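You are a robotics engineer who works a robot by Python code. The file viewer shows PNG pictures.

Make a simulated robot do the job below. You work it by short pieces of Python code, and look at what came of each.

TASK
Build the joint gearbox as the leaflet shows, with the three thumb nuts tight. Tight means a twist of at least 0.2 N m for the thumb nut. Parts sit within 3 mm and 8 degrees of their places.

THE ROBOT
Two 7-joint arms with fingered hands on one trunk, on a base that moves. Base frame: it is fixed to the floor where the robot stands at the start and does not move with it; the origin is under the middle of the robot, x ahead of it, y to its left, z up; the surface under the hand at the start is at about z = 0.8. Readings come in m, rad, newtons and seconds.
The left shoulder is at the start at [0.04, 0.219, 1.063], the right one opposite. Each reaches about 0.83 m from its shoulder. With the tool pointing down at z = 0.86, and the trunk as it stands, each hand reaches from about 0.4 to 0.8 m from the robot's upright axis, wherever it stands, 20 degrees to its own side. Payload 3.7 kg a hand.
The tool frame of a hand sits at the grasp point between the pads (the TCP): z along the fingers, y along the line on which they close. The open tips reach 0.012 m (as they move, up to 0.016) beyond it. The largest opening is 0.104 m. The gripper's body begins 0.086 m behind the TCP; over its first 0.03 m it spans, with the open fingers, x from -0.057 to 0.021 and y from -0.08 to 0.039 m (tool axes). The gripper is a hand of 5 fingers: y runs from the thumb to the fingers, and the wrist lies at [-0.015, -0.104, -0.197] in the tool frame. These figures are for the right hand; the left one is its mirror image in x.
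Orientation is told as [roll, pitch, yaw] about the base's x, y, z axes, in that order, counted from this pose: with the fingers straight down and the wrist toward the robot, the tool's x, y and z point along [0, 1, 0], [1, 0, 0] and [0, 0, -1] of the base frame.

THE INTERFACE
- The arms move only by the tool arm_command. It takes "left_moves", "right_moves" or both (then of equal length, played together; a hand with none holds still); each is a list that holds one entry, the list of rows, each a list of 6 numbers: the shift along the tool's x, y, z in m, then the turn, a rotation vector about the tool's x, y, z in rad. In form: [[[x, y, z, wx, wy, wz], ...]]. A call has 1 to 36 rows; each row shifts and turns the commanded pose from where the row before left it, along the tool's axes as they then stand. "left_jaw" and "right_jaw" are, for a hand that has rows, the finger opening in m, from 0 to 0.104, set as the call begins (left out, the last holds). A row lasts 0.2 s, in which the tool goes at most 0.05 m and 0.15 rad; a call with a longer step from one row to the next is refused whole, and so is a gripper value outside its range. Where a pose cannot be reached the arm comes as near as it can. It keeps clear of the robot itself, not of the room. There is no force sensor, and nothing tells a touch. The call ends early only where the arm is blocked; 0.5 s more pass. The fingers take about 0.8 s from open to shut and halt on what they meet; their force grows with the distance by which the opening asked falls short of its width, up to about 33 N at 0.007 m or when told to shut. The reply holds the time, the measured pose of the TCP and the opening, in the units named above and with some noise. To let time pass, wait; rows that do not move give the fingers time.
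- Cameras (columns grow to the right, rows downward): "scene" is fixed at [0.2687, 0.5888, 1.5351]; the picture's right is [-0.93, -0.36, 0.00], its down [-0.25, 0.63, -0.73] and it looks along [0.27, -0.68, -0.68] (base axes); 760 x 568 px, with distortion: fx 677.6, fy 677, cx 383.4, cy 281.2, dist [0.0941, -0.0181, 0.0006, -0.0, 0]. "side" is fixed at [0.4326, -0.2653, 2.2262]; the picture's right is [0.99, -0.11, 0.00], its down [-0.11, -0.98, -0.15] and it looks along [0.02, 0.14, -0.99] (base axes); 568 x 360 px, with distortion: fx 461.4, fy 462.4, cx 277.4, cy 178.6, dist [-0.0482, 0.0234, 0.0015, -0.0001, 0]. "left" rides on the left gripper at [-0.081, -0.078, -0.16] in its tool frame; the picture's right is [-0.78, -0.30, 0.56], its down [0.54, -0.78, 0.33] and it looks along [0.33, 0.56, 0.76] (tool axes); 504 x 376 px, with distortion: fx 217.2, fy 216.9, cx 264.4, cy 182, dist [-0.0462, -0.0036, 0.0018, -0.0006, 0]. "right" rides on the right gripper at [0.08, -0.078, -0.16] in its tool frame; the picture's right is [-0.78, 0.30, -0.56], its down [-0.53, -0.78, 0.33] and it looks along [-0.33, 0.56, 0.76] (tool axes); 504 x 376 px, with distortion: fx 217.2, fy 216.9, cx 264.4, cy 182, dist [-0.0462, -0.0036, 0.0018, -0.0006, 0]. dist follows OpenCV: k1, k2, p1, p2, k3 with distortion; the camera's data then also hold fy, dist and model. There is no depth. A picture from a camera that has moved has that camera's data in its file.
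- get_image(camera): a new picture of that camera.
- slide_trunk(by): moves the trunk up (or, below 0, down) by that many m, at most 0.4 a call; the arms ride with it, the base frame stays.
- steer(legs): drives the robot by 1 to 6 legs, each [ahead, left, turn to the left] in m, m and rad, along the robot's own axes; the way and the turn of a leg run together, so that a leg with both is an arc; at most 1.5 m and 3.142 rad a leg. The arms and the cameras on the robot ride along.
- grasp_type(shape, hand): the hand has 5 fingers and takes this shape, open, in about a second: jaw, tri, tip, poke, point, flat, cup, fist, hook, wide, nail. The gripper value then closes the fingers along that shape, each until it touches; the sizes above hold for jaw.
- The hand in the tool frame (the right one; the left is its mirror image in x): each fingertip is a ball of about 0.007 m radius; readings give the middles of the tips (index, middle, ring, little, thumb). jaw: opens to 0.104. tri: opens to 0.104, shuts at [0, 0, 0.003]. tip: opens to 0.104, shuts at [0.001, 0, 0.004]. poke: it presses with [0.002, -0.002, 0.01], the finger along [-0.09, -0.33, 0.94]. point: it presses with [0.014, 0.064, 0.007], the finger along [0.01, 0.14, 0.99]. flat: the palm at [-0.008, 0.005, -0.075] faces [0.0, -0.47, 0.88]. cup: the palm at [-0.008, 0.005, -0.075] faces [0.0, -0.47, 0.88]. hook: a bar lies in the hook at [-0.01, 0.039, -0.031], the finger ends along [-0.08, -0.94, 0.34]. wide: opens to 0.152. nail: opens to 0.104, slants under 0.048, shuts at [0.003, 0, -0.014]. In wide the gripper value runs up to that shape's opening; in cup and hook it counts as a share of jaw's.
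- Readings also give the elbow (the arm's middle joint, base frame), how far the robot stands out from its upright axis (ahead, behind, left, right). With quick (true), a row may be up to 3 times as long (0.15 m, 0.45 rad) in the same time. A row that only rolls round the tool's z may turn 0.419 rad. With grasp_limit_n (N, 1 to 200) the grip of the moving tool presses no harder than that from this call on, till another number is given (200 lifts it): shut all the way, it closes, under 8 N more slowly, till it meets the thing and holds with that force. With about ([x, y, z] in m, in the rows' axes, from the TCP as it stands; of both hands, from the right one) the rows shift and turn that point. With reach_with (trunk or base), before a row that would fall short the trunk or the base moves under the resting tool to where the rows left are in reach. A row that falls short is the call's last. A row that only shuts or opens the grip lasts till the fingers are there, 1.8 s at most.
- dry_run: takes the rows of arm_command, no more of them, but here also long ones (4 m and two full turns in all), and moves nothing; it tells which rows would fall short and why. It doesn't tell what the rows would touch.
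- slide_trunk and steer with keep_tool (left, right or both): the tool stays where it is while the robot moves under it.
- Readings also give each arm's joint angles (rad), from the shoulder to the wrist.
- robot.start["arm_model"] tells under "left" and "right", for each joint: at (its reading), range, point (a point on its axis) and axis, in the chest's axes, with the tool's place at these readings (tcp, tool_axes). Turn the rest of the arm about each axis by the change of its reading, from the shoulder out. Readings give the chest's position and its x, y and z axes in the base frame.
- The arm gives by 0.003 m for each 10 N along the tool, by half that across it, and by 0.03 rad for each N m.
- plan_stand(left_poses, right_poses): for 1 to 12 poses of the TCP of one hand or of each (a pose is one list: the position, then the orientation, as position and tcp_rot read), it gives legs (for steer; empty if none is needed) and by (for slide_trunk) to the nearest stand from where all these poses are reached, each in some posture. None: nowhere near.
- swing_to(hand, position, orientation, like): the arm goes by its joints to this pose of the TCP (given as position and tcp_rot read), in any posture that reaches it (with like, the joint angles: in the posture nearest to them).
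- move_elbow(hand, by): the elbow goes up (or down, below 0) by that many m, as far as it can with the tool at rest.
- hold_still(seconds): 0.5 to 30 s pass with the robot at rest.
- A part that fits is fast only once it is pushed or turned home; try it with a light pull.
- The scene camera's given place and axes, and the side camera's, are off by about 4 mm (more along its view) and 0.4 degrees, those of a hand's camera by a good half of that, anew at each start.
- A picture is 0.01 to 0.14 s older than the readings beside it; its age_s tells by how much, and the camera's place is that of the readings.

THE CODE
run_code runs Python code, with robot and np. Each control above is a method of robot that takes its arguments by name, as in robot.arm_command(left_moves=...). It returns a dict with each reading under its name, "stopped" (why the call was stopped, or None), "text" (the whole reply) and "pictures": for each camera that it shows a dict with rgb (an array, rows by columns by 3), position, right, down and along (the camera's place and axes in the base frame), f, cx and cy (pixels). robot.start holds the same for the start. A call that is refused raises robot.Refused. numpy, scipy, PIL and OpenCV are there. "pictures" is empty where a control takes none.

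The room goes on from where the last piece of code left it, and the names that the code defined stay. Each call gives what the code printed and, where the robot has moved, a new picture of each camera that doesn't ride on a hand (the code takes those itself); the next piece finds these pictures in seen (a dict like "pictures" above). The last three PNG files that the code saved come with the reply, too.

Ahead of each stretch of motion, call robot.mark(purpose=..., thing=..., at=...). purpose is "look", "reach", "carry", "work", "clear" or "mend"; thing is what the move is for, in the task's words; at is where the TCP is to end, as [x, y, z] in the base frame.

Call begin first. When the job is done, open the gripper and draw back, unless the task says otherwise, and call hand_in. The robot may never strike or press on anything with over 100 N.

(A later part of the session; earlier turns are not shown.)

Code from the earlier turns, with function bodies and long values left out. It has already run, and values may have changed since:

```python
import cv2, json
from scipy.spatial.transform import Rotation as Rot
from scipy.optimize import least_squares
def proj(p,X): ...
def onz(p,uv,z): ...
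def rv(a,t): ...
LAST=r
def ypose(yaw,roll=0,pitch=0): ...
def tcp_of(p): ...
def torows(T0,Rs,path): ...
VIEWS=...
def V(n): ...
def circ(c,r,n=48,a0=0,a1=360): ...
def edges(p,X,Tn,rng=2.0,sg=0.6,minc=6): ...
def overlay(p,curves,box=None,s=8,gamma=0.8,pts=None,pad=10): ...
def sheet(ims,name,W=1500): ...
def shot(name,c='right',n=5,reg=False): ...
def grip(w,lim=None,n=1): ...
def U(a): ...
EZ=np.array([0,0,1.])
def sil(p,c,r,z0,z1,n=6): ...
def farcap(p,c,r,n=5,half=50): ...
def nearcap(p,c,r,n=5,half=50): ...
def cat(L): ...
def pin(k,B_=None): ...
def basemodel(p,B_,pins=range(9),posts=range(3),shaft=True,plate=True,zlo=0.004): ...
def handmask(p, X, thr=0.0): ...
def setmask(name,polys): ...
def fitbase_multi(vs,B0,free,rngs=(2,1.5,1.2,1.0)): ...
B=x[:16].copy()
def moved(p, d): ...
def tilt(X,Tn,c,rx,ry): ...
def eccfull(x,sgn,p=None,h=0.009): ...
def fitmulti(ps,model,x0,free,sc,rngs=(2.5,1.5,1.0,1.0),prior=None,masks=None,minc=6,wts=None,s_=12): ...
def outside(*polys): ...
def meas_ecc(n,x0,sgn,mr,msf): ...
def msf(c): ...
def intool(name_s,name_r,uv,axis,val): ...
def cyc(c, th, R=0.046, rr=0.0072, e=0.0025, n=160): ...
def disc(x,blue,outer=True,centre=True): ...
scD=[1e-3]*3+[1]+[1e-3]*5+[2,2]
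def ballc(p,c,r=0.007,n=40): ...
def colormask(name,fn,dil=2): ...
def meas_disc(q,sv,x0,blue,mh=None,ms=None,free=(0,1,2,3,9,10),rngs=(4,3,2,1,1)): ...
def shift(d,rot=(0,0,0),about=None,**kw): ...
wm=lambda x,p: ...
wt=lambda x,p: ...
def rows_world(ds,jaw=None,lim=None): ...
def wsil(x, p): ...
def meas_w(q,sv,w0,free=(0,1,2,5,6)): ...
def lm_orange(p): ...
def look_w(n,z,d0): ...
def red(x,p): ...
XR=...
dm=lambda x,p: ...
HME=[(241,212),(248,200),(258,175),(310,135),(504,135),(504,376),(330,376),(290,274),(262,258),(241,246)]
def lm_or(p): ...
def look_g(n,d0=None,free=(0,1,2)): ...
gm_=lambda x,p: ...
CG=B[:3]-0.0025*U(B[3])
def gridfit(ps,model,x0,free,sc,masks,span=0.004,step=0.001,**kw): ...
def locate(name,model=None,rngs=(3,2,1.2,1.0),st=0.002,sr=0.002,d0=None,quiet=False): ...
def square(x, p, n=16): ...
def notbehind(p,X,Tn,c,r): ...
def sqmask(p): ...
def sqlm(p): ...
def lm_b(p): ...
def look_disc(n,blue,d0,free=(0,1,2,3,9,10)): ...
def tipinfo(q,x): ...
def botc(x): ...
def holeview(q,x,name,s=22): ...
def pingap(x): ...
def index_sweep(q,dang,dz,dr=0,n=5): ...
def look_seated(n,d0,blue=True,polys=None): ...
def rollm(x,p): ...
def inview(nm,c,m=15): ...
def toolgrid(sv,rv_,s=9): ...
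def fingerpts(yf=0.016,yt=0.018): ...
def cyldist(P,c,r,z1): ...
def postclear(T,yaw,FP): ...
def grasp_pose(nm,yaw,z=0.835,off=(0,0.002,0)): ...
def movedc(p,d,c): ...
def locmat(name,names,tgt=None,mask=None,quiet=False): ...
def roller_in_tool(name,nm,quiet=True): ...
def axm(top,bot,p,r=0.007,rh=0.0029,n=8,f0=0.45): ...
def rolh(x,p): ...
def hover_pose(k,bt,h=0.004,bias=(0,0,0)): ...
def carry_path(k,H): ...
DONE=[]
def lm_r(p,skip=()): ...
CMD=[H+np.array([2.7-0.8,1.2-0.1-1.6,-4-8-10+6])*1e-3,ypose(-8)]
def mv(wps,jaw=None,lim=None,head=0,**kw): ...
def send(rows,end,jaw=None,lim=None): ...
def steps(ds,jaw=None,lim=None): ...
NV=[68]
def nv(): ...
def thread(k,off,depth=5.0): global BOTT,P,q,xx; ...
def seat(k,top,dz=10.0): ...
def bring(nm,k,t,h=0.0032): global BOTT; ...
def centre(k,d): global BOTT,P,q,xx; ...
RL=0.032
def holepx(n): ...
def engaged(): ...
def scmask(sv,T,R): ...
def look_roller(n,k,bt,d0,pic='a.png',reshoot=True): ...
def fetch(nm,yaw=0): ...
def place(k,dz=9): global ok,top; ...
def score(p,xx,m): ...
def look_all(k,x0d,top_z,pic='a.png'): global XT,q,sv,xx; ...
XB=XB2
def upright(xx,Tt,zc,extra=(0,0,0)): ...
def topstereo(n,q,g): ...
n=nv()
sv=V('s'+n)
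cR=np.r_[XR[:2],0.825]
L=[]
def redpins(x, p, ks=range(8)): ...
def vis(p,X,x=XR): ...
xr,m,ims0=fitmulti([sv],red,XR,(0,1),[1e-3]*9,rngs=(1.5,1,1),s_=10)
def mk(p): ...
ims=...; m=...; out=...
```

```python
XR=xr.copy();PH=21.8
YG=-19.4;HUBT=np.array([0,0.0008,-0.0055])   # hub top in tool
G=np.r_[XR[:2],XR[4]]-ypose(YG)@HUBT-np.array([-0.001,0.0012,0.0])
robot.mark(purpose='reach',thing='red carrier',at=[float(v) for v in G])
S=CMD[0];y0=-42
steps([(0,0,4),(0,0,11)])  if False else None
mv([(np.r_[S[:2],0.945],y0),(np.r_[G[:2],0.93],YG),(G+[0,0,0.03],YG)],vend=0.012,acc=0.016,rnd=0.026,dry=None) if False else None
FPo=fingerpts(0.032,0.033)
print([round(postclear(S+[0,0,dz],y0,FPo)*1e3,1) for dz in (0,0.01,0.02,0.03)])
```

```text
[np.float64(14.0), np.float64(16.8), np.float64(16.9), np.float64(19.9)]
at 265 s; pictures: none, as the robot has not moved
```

```python
mv([(np.r_[S[:2],0.948],y0),(np.r_[G[:2],0.935],YG),(G+[0,0,0.036],YG)],vend=0.012,acc=0.016,rnd=0.026)
n=nv();shot('r'+n);shot('s'+n,'scene',8);sv=V('s'+n)
XB3,m,ims=fitmulti([sv],lambda x,p:disc(x,True,outer=False),XB,(0,1,3),scD,rngs=(1.5,1,1),s_=10);print(np.round((XB3[:3]-CG)*1e3,2),(XB3[3]-B[3])%45-22.5)
sheet([overlay(sv,[circ(pin(k)+EZ*RL,0.007,20)[0] for k in range(9)],(405,140,505,220),10),overlay(V('r'+n),[red(XR,V('r'+n))[0]],(190,160,320,290),6)],'a.png',1900)
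```

```text
t 268.2 9 rows [ 0.5644 -0.1144  0.8886] rpy [ -0.09  -0.1  -19.72] err mm [-0.7 -2.1  0.1] w 0.0243 stopped None j [1.988, 0.935, -2.007, 2.028, -2.051, 1.401, -1.482]
[-0.33 -2.58 23.65] -4.989253074741114
at 268 s; pictures: scene, side, a.png
```

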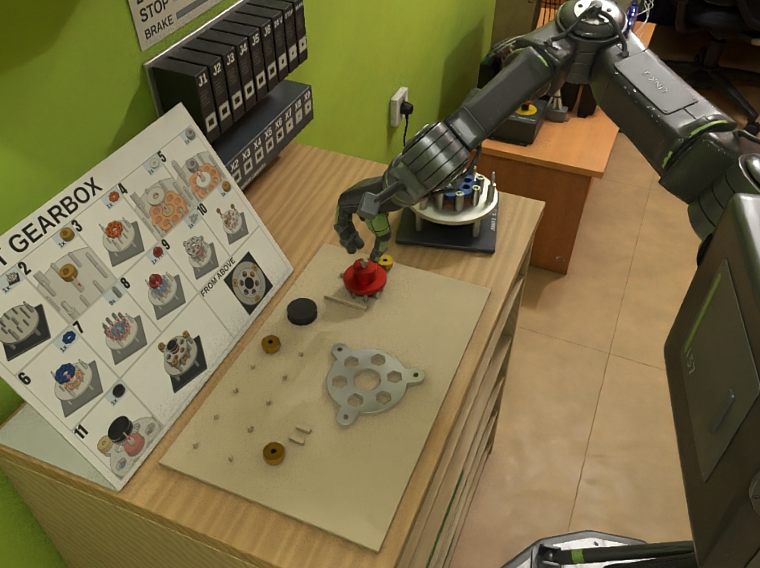

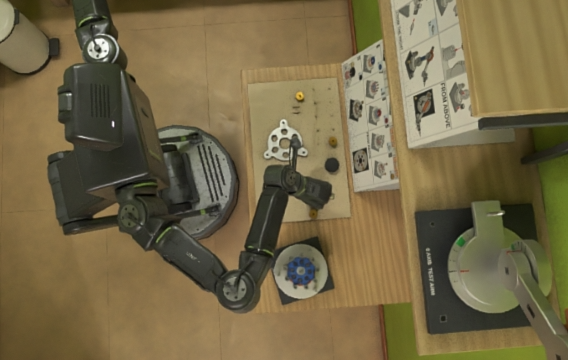

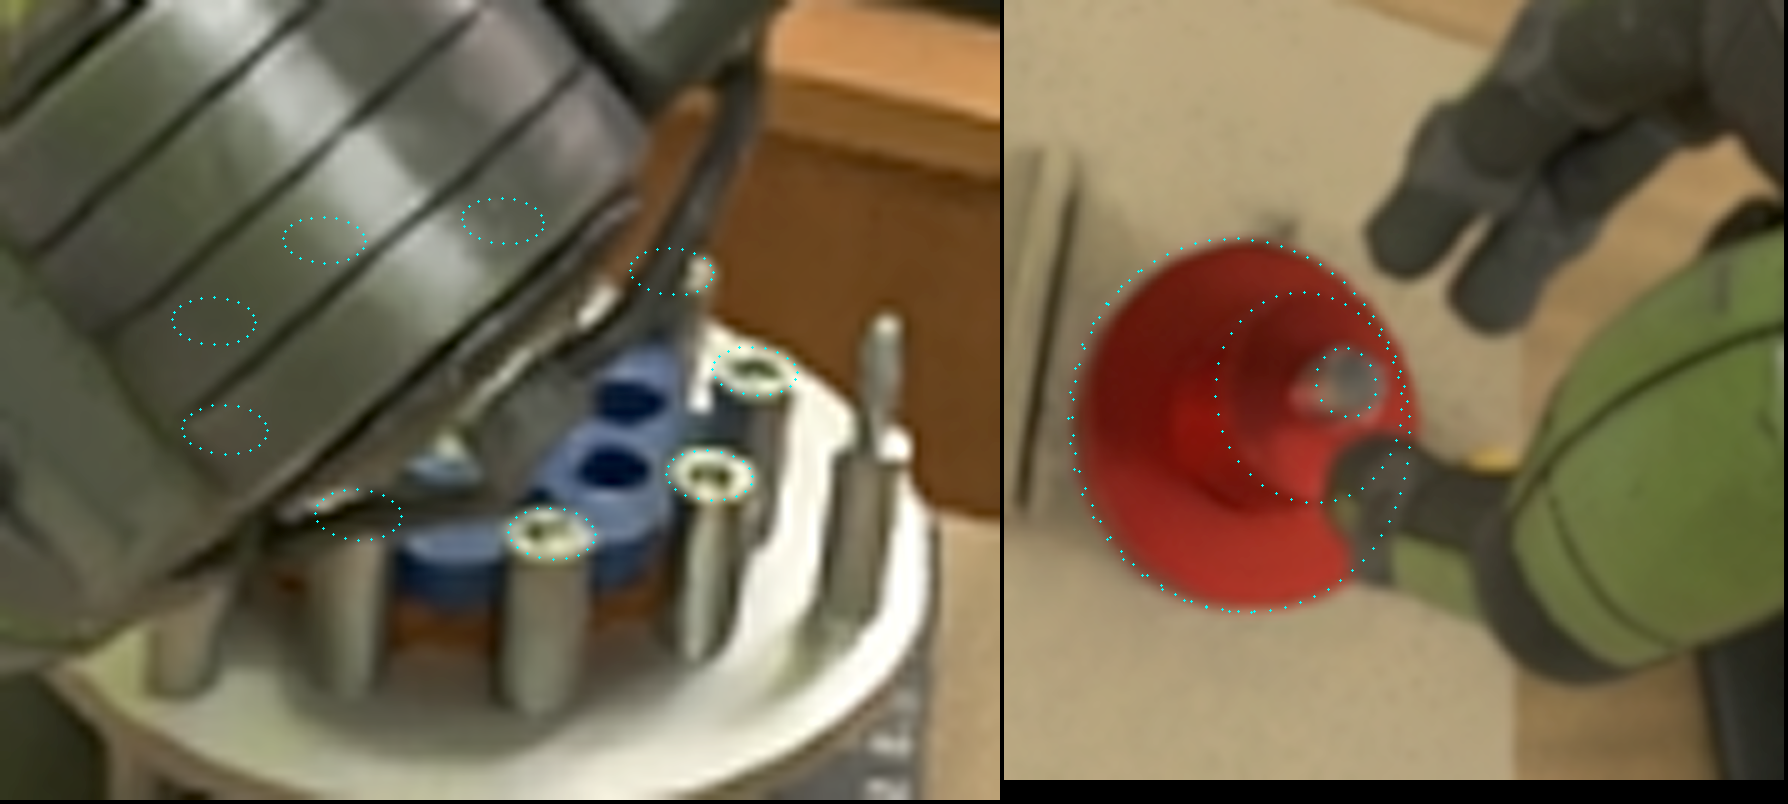

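```python
def red2(x,p): return cat([farcap(p,[x[0],x[1],x[2]],x[3],50,100),nearcap(p,[x[0],x[1],x[2]-0.0065],x[3],30,75),circ([x[0],x[1],x[4]],x[5],40),circ([x[0],x[1],x[6]],x[7]*0.93,14)])
def loc_on(name,model,d0,polys,**kw):
    setmask(name,polys);p=V(name);T,R=tcp_of(VIEWS[name][0]);d=np.r_[d0,0,0,0]
    for rng in (3,2,1.2,1):
        qq=movedc(p,d,T);X,Tn=model(qq);e,nr,ok,pk=edges(qq,X,Tn,rng,minc=6);ok&=handmask(qq,X)
        s=least_squares(lambda y:np.r_[((proj(movedc(p,y,T),X)-e)*nr).sum(1)[ok],(y[:3]-d0)/0.0015*0.3,y[3:]/0.001*0.3],d,x_scale=1e-3,loss='cauchy',f_scale=0.3);d=s.x
    qq=movedc(p,d,T);print(name,'shift',np.round(d[:3]*1e3,1),'bias',np.round((T+d[:3]-CMD[0])*1e3,1),'n',ok.sum(),'med',round(np.median(np.abs(s.fun)),2))
    return qq,T+d[:3],R,overlay(qq,[X],s=kw.get('s',6),pts=e[ok])
T,R=tcp_of(VIEWS['r'+n][0])
q,Tt,R,im=loc_on('r'+n,lambda p:red2(XR,p),CMD[0]+[-0.001,0.0005,0]-T,[HME])
ht=R.T@(np.r_[XR[:2],XR[4]]-Tt);print('hub top in tool',np.round(ht*1e3,1))
d=R@(ht-HUBT)*1e3;print(d)
sheet([im],'b.png')
if np.abs(d[:2]).max()<3.5:
    steps([d*[0.3,0.3,0.08],d*[0.4,0.4,0.2],d*[0.3,0.3,0.3],d*[0,0,0.28],d*[0,0,0.14]],jaw=0.048)
    n=nv();shot('r'+n);T,R=tcp_of(VIEWS['r'+n][0])
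    q,Tt,R,im2=loc_on('r'+n,lambda p:red2(XR,p),CMD[0]+[-0.001,0.0,0]-T,[[(240,243),(246,236),(258,234),(268,240),(278,240),(285,215),(300,195),(270,200),(255,196),(256,185),(268,165),(310,135),(504,135),(504,376),(330,376),(290,280),(250,270)]])
    print('hub top in tool',np.round(R.T@(np.r_[XR[:2],XR[4]]-Tt)*1e3,1));sheet([im,im2],'b.png')
```

```text
r120 shift [-0.4  2.8  1.3] bias [-1.1  0.7  1.3] n 64 med 0.22
hub top in tool [ 0.6  0.7 31.8]
[  0.1307   0.4805 -37.3247]
t 269.5 5 rows [ 0.564  -0.1123  0.8507] rpy [ -0.15  -0.11 -19.66] err mm [-1.1 -0.4 -0.5] w 0.0477 stopped None j [1.93, 0.918, -2.065, 2.026, -2.129, 1.344, -1.414]
r121 shift [ 1.3  1.1 -0.8] bias [ 0.1  0.7 -1.3] n 69 med 0.17
hub top in tool [-0.4 -0.4 -8.1]
at 270 s; pictures: scene, side, b.png
```

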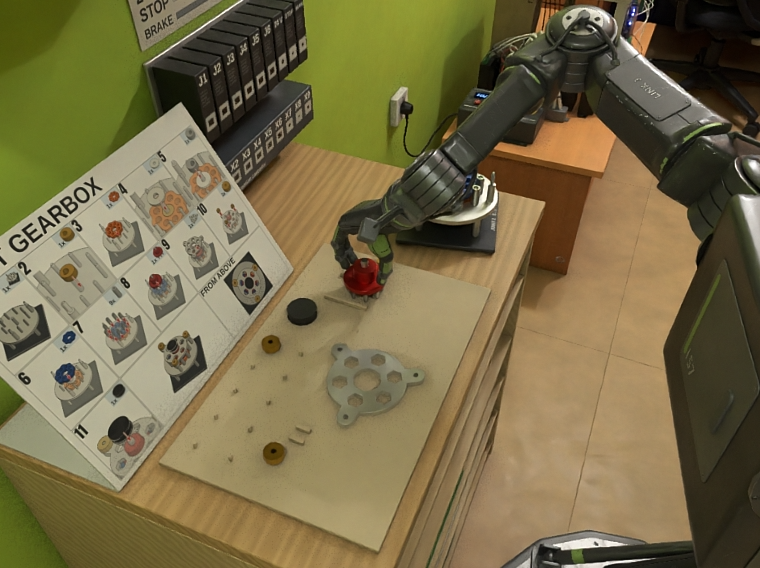

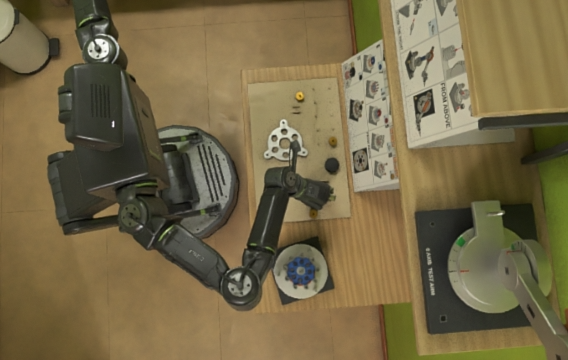

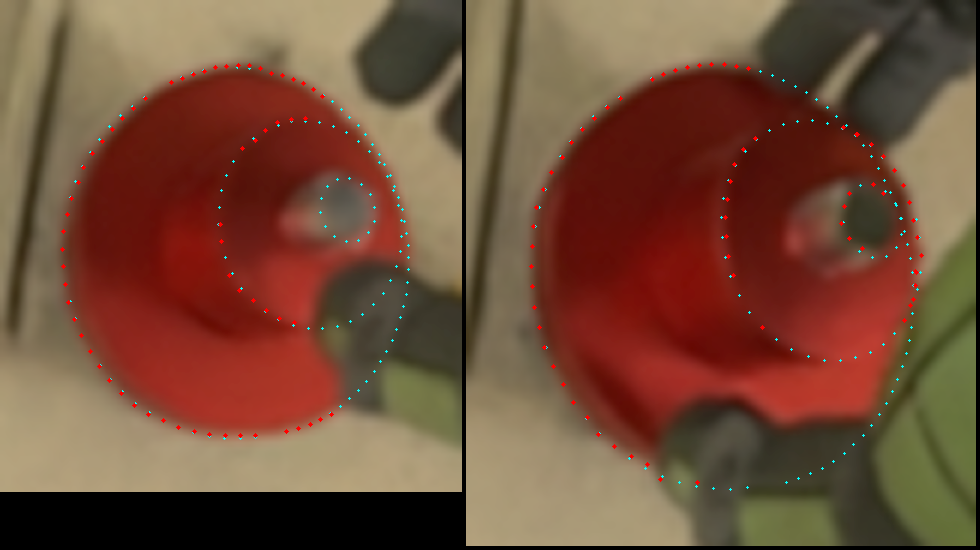

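```python
grip(0.022,12)
print(np.round(np.array(LAST['right_fingertips'])[[0,1,4]]*1e3,1).tolist())
n=nv();shot('r'+n);shot('s'+n,'scene',8);sv=V('s'+n);T,R=tcp_of(VIEWS['r'+n][0])
def carrier(x,p,pins=True):
    # x: hub top centre xyz, phase, tilt rx, ry
    c=x[:3];z=lambda h:np.array([c[0],c[1],c[2]+h])
    L=[farcap(p,z(-0.0221),0.0331,40,95),nearcap(p,z(-0.0286),0.0331,26,75),circ(c,0.0174,36),circ(z(0.0105),0.005,12),sil(p,c,0.0174,c[2]-0.02,c[2]-0.002,5),sil(p,c,0.0054,c[2]+0.002,c[2]+0.009,3)]
    if pins:
        d=p['position']-c;az=np.degrees(np.arctan2(d[1],d[0]))
        for k in range(8):
            a=x[3]+45*k
            if abs((a-p['_az']+180)%360-180)<60:
                cc=c+0.0256*U(a);L.append(sil(p,cc,0.003,c[2]-0.049,c[2]-0.042,5));L.append(nearcap(p,np.r_[cc[:2],c[2]-0.0517],0.002,5,50))
    return tilt(*cat(L),c,x[4],x[5])
def fit_carrier(q,sv,x0,free,mh,ms,prior=None,rngs=(2,1.5,1,1)):
    d=sv['position']-x0[:3];sv['_az']=np.round((np.degrees(np.arctan2(d[1],d[0]))-x0[3])/45)*45+x0[3]
    return fitmulti([q,sv],lambda x,p:carrier(x,p,pins=p is sv),x0,free,[1e-3,1e-3,1e-3,1,1,1],rngs=rngs,masks=[mh,ms],minc=5,s_=9,prior=prior)
ims=[overlay(V('r'+n),[],(205,170,305,275),8),overlay(sv,[],(330,235,400,312),11,gamma=0.7)]
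xr,m,_=fitmulti([sv],lambda x,p:nearcap(p,[x[0],x[1],0.8294],0.0331,26,70),XR,(0,1),[1e-3]*9,rngs=(1.5,1),s_=2);print(np.round((xr-XR)[:2]*1e3,2))
y,m,i2=fitmulti([sv],redpins,np.array([XR[0],XR[1],21.8,0.0256,0.003,0.8058]),(2,),[1e-3,1e-3,1,1e-3,1e-3,1e-3],rngs=(1.5,1,1),masks=[mk(sv)],minc=4,s_=10);print(y[2])
sheet(ims+i2,'a.png',1900)
```

```text
t 270.6 0 rows [ 0.564  -0.1123  0.8505] rpy [ -0.15  -0.11 -19.65] err mm None w 0.032 stopped None j [1.93, 0.918, -2.065, 2.026, -2.131, 1.346, -1.414]
[[8.9, 22.0, 3.1], [-9.8, 21.6, 2.9], [-0.3, -22.1, 1.9]]
[0.83 0.09]
20.225454807275632
at 271 s; pictures: scene, side, a.png
```

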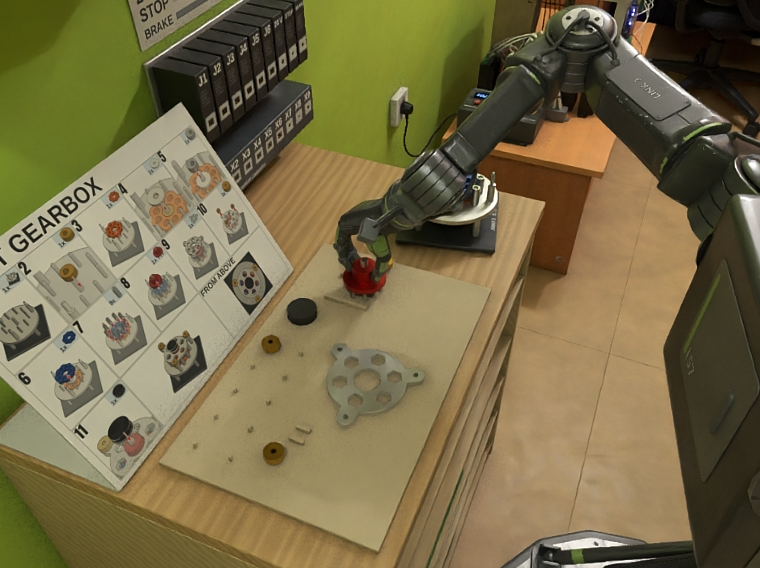

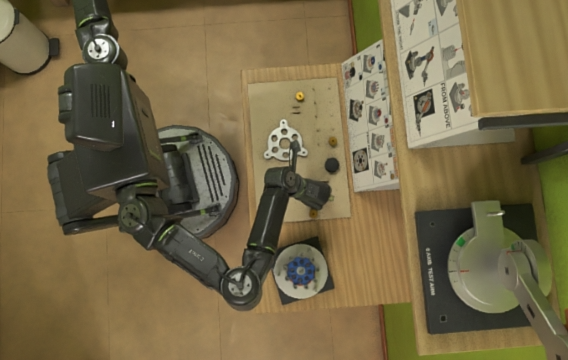

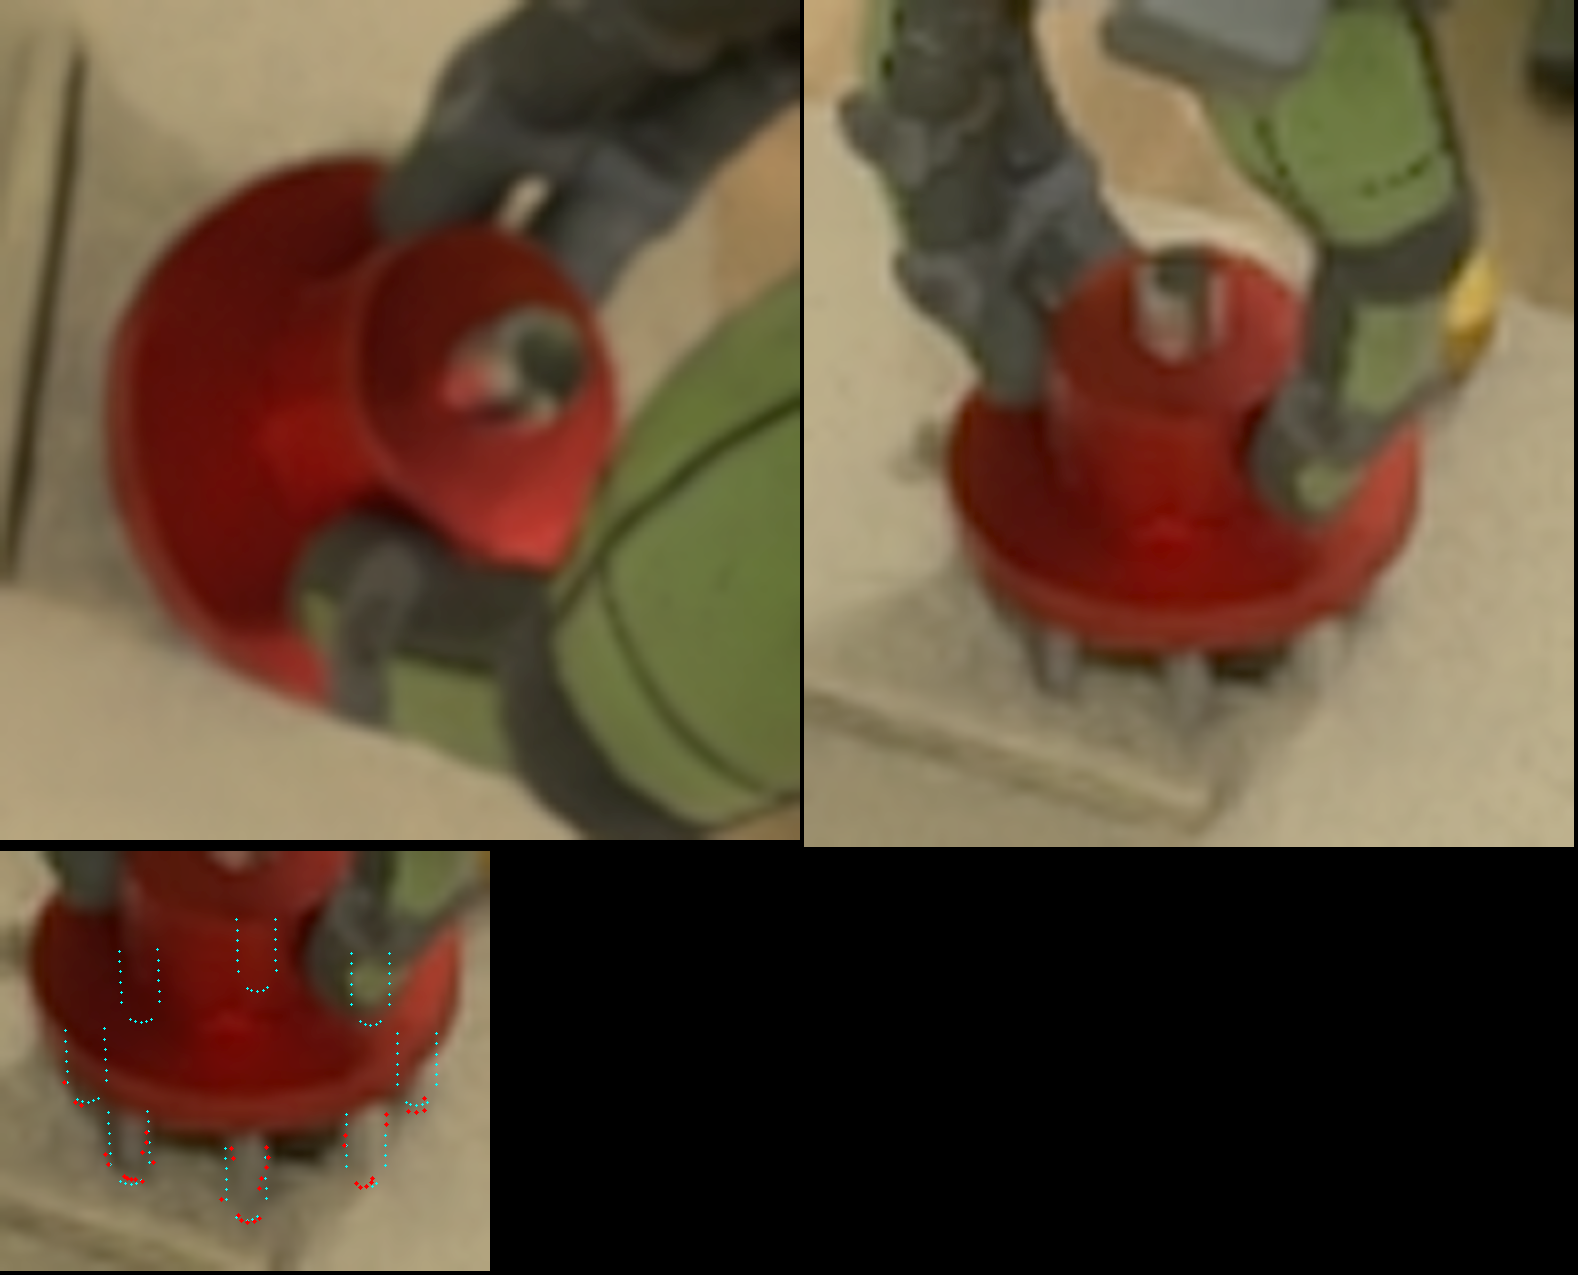

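```python
HT=np.array([-0.0002,0.0003,-0.0075]);YP=YG+11.4
bb=np.array([-0.0007,0.0009,0.0005])
Hh=B[:3]+EZ*(0.0237+0.005+0.0522)-ypose(YP)@HT-bb;S=CMD[0]
robot.mark(purpose='carry',thing='red carrier',at=[float(v) for v in Hh-[0,0,0.028]])
mv([(S+[0,0,0.085],YG),(np.r_[S[:2]+0.35*(Hh-S)[:2],0.977],YG+4),(np.r_[Hh[:2],0.977],YP),(Hh,YP)],v=0.04,vend=0.006,acc=0.012,rnd=0.022)
n=nv();shot('r'+n);shot('s'+n,'scene',8);sv=V('s'+n)
sheet([overlay(V('r'+n),[],(170,140,320,310),6),overlay(sv,[],(405,125,505,220),10)],'a.png',1950)
```

```text
t 274.1 12 rows [ 0.4961 -0.3377  0.9311] rpy [-0.14 -0.12 -8.36] err mm [-1.3 -0.   1.1] w 0.0312 stopped None j [2.251, 1.735, -1.941, 2.066, -1.918, 1.372, -2.485]
at 274 s; pictures: scene, side, a.png
```

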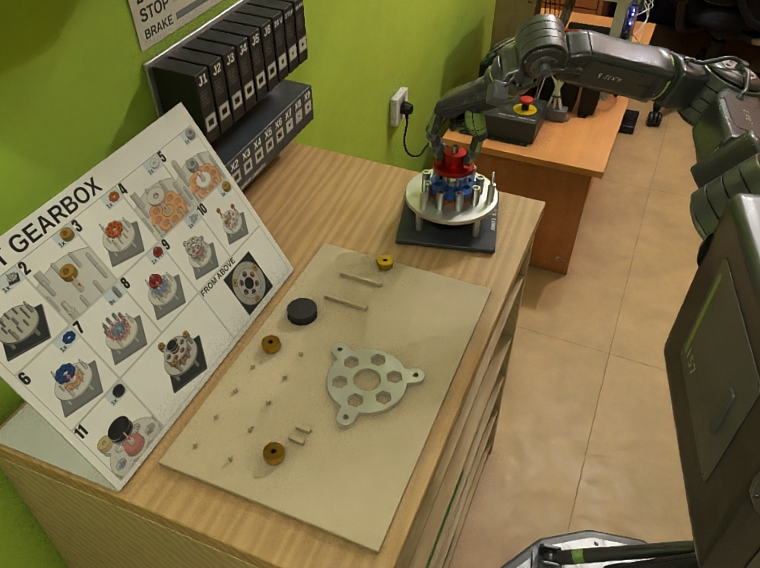

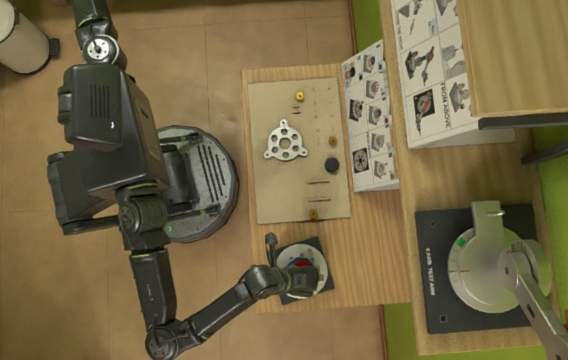

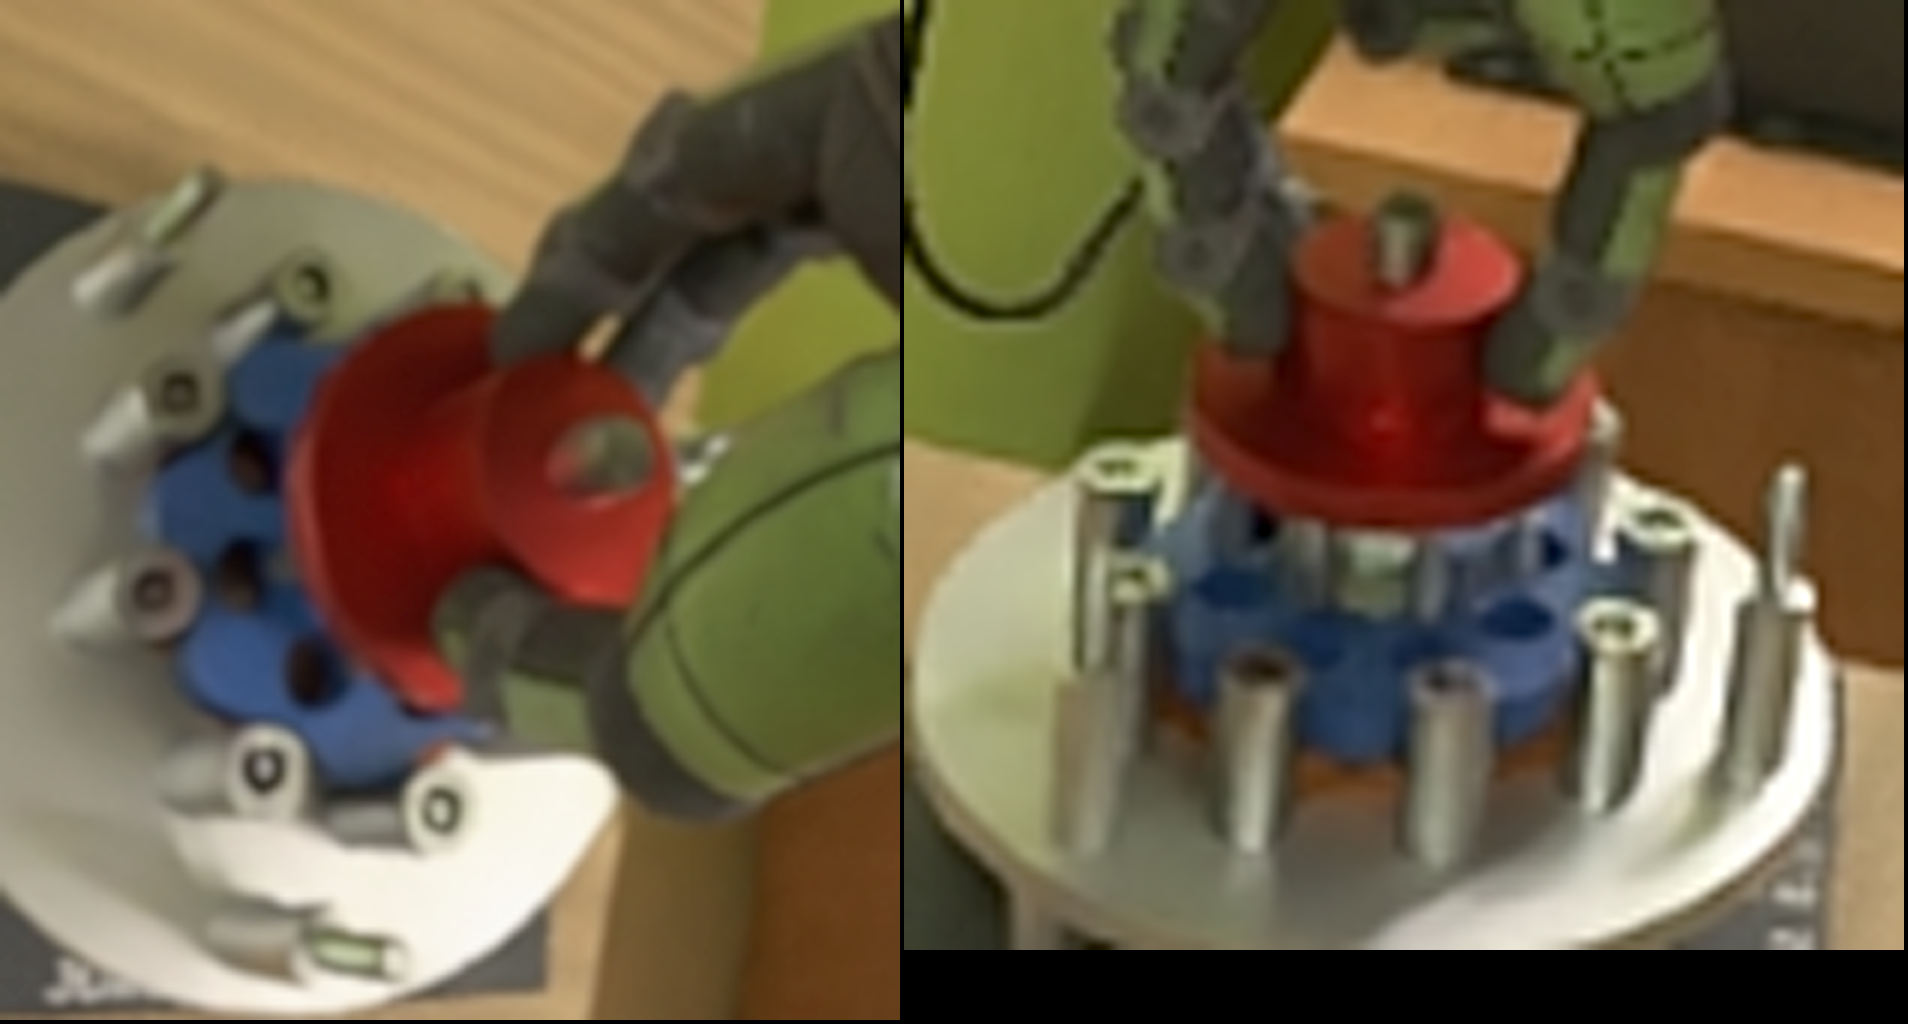

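```python
HC=[(243,243),(246,236),(256,234),(266,241),(275,241),(282,215),(280,203),(268,199),(252,200),(252,190),(268,165),(310,135),(504,135),(504,376),(330,376),(290,280),(272,266),(248,260)]
CM=[(215,222),(220,205),(235,190),(255,188),(280,200),(283,230),(250,262),(238,260),(220,242)]
def lm_c(p):
    X,Tn=disc(XB,True);return cat([basemodel(p,B,pins=[],shaft=False,zlo=0.012),sqlm(p),(X[:128],Tn[:128])])
def look_carrier(ph,reshoot=True):
    global q,sv,xc,HT
    n=nv() if reshoot else str(NV[0])
    if reshoot: shot('r'+n);shot('s'+n,'scene',8)
    sv=V('s'+n);T,R=tcp_of(VIEWS['r'+n][0]);setmask('r'+n,[HC,CM]);q=locate('r'+n,lm_c,rngs=(4,3,2,1.2,1),d0=CMD[0]+bb-T);Tt=T+q['d'][:3]
    x0=np.r_[Tt+R@HT,ph,0,0]
    polys=[proj(sv,ballc(sv,Tt+R@np.array(t),r,12)) for t,r in [((0.009,0.022,0.003),0.009),((0.009,0.026,-0.006),0.009),((0,-0.022,0.003),0.010),((0,-0.025,-0.007),0.010)]]
    xc,m,ims=fit_carrier(q,sv,x0,(0,1,2,3,4,5),outside(HC),outside(*polys),prior={4:(0,3),5:(0,3)})
    nz=Rot.from_rotvec(np.radians([xc[4],xc[5],0])).as_matrix()@EZ;tips=xc[:3]-0.0522*nz
    print('bias',np.round((Tt-CMD[0])*1e3,1),'hub top',np.round((xc[:3]-B[:3])*1e3,2),'tips',np.round((tips-B[:3])*1e3,2),'phase',round(xc[3],1),'tilt',np.round(xc[4:],1),'in tool',np.round(R.T@(xc[:3]-Tt)*1e3,1),'med',round(m,2))
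    sheet(ims+[q['fitimg'](4)],'a.png',1950);return tips
tips=look_carrier(33.2,False)
```

```text
r123 shift mm [ 0.52  0.28 -1.13] turn deg [ 0.03  0.01 -0.02] med 0.19 n 207
bias [-0.7  0.3 -0.1] hub top [ 0.84 -1.36 80.55] tips [ 0.19 -1.13 28.36] phase 31.6 tilt [0.3 0.7] in tool [-0.8  1.3 -7.7] med 0.22
at 274 s; pictures: a.png
```

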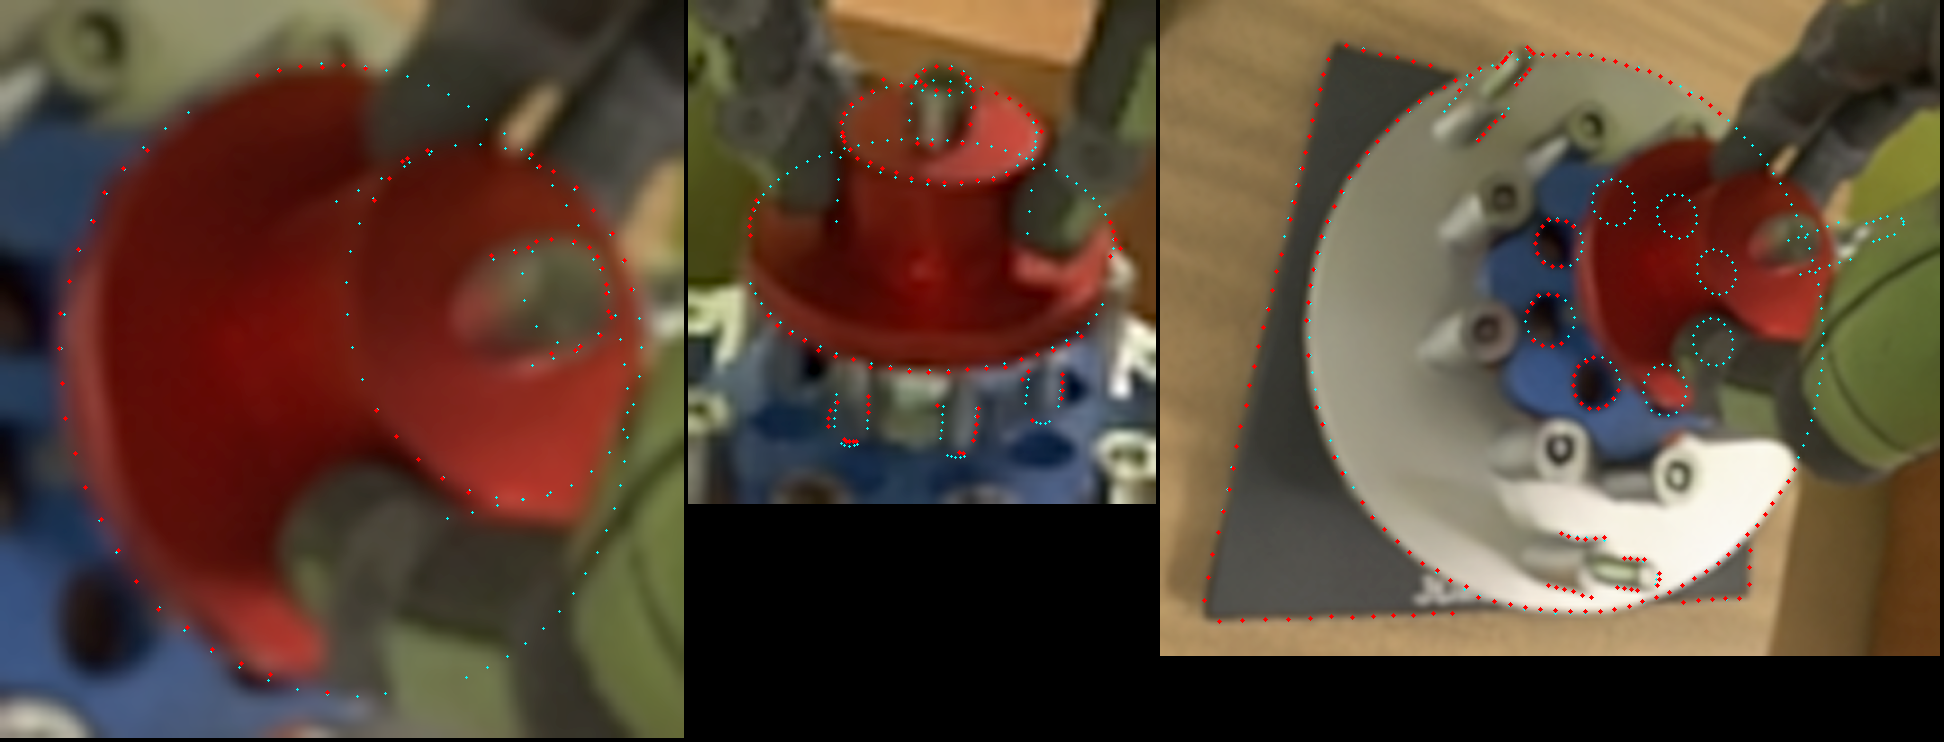

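```python
HT=np.array([-0.0008,0.0013,-0.0077])
R1=rv([0,0,1],np.radians(0.8))@CMD[1];P1=CMD[0]+[-0.0004,0.0010,-0.002]
path=[(P1,R1)]+[(P1-[0,0,z],R1) for z in (0.003,0.0065,0.010,0.013)]
send(torows(CMD[0],CMD[1],path),path[-1])
tips=look_carrier(33.0)
```

```text
t 275.6 5 rows [ 0.4956 -0.3363  0.9166] rpy [-0.08 -0.17 -7.52] err mm [-1.3  0.4  1.6] w 0.0312 stopped None j [2.224, 1.752, -1.958, 2.079, -1.934, 1.326, -2.492]
r124 shift mm [-0.21  0.19 -1.16] turn deg [0.03 0.04 0.1 ] med 0.21 n 185
bias [-1.5  0.6  0.5] hub top [-0.4   0.45 66.21] tips [-0.33 -0.77 14.02] phase 34.9 tilt [-1.3 -0.1] in tool [-0.3  1.2 -7.8] med 0.22
at 276 s; pictures: scene, side, a.png
```

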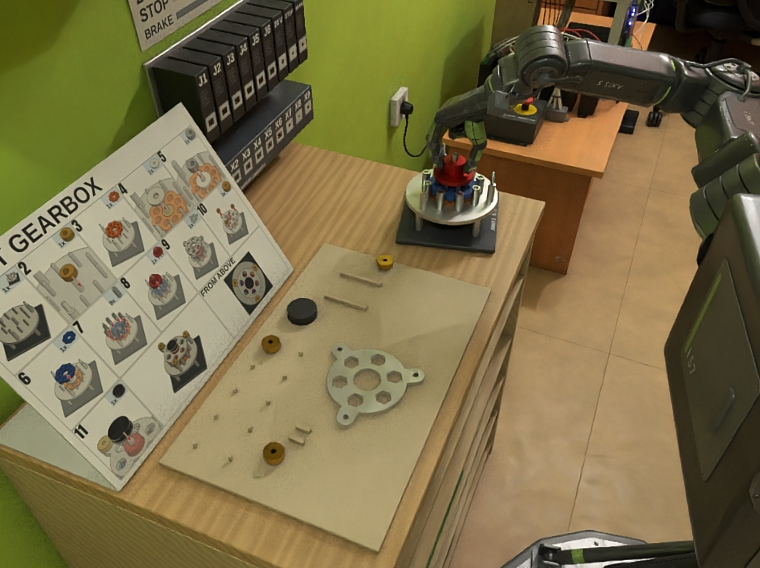

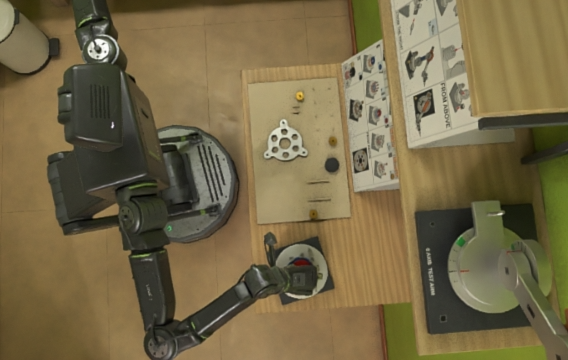

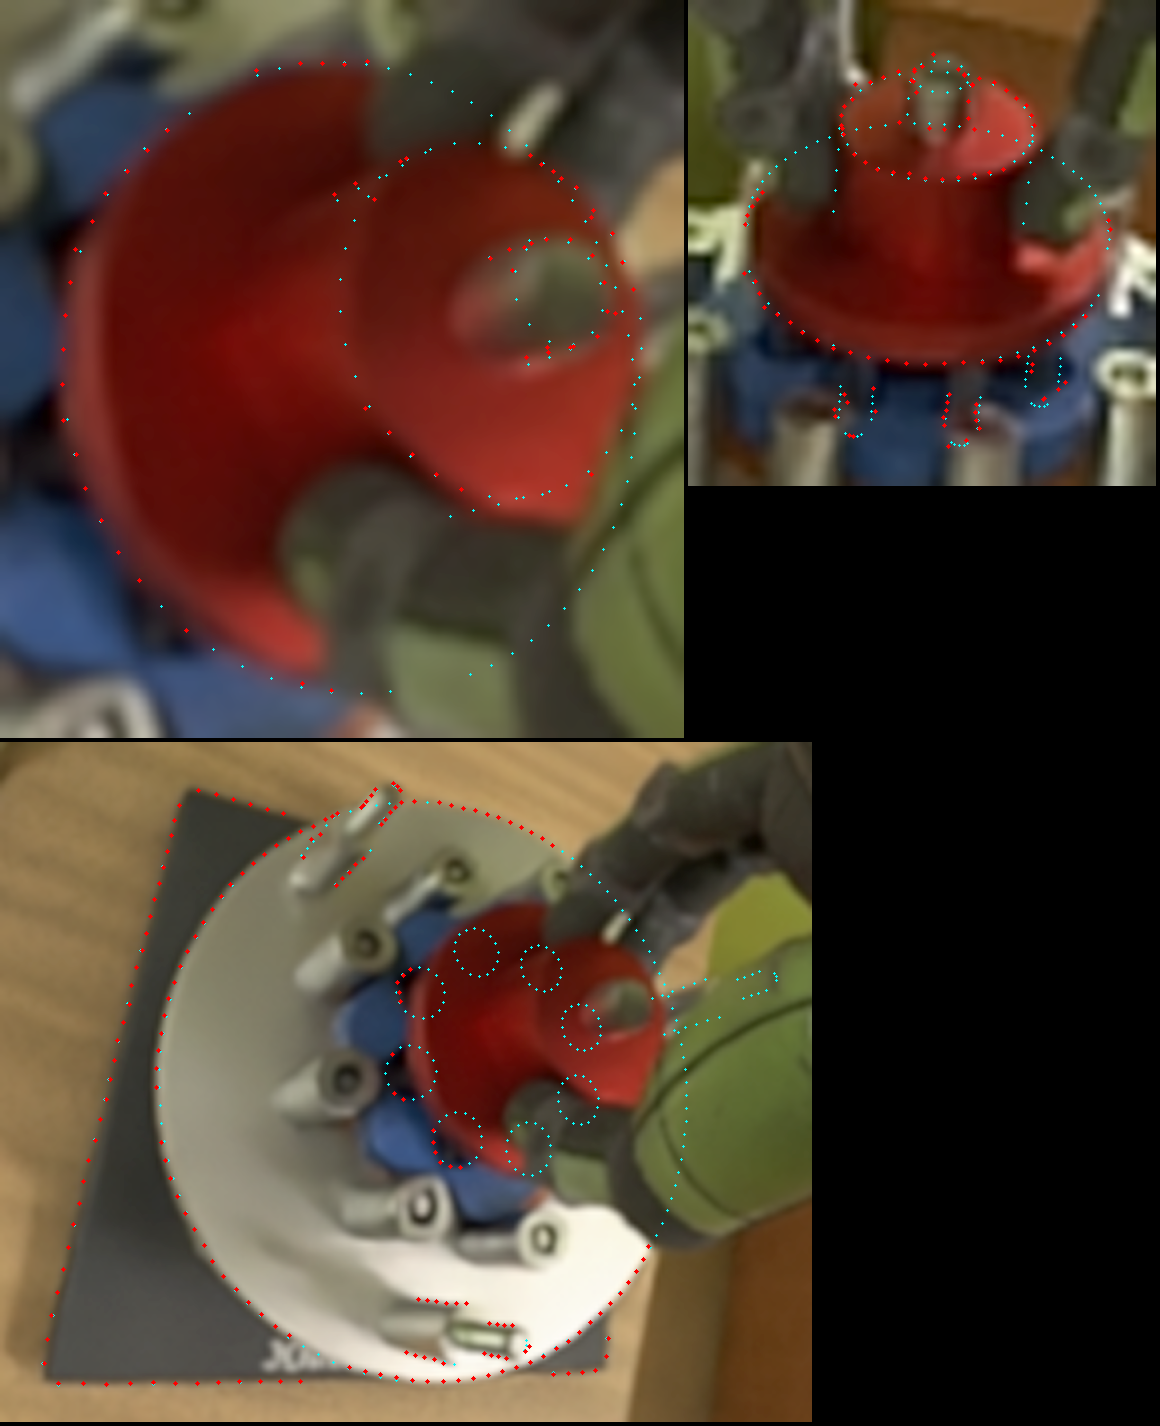

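```python
steps([(0.25,0.1,-2),(0,0,-2.3),(0,0,-2.3),(0,0,-2.2)])
tips=look_carrier(33.0)
```

```text
t 276.6 4 rows [ 0.4949 -0.3354  0.9073] rpy [-0.05 -0.13 -7.41] err mm [-2.3  1.2  1.1] w 0.0312 stopped None j [2.206, 1.758, -1.972, 2.082, -1.95, 1.302, -2.485]
r125 shift mm [ 0.74 -0.75 -0.6 ] turn deg [0.05 0.01 0.02] med 0.2 n 174
bias [-1.6  0.5  0.5] hub top [ 0.42 -0.54 56.67] tips [-0.34 -0.02  4.48] phase 312.1 tilt [0.6 0.8] in tool [-1.2  1.9 -7. ] med 0.23
at 277 s; pictures: scene, side, a.png
```

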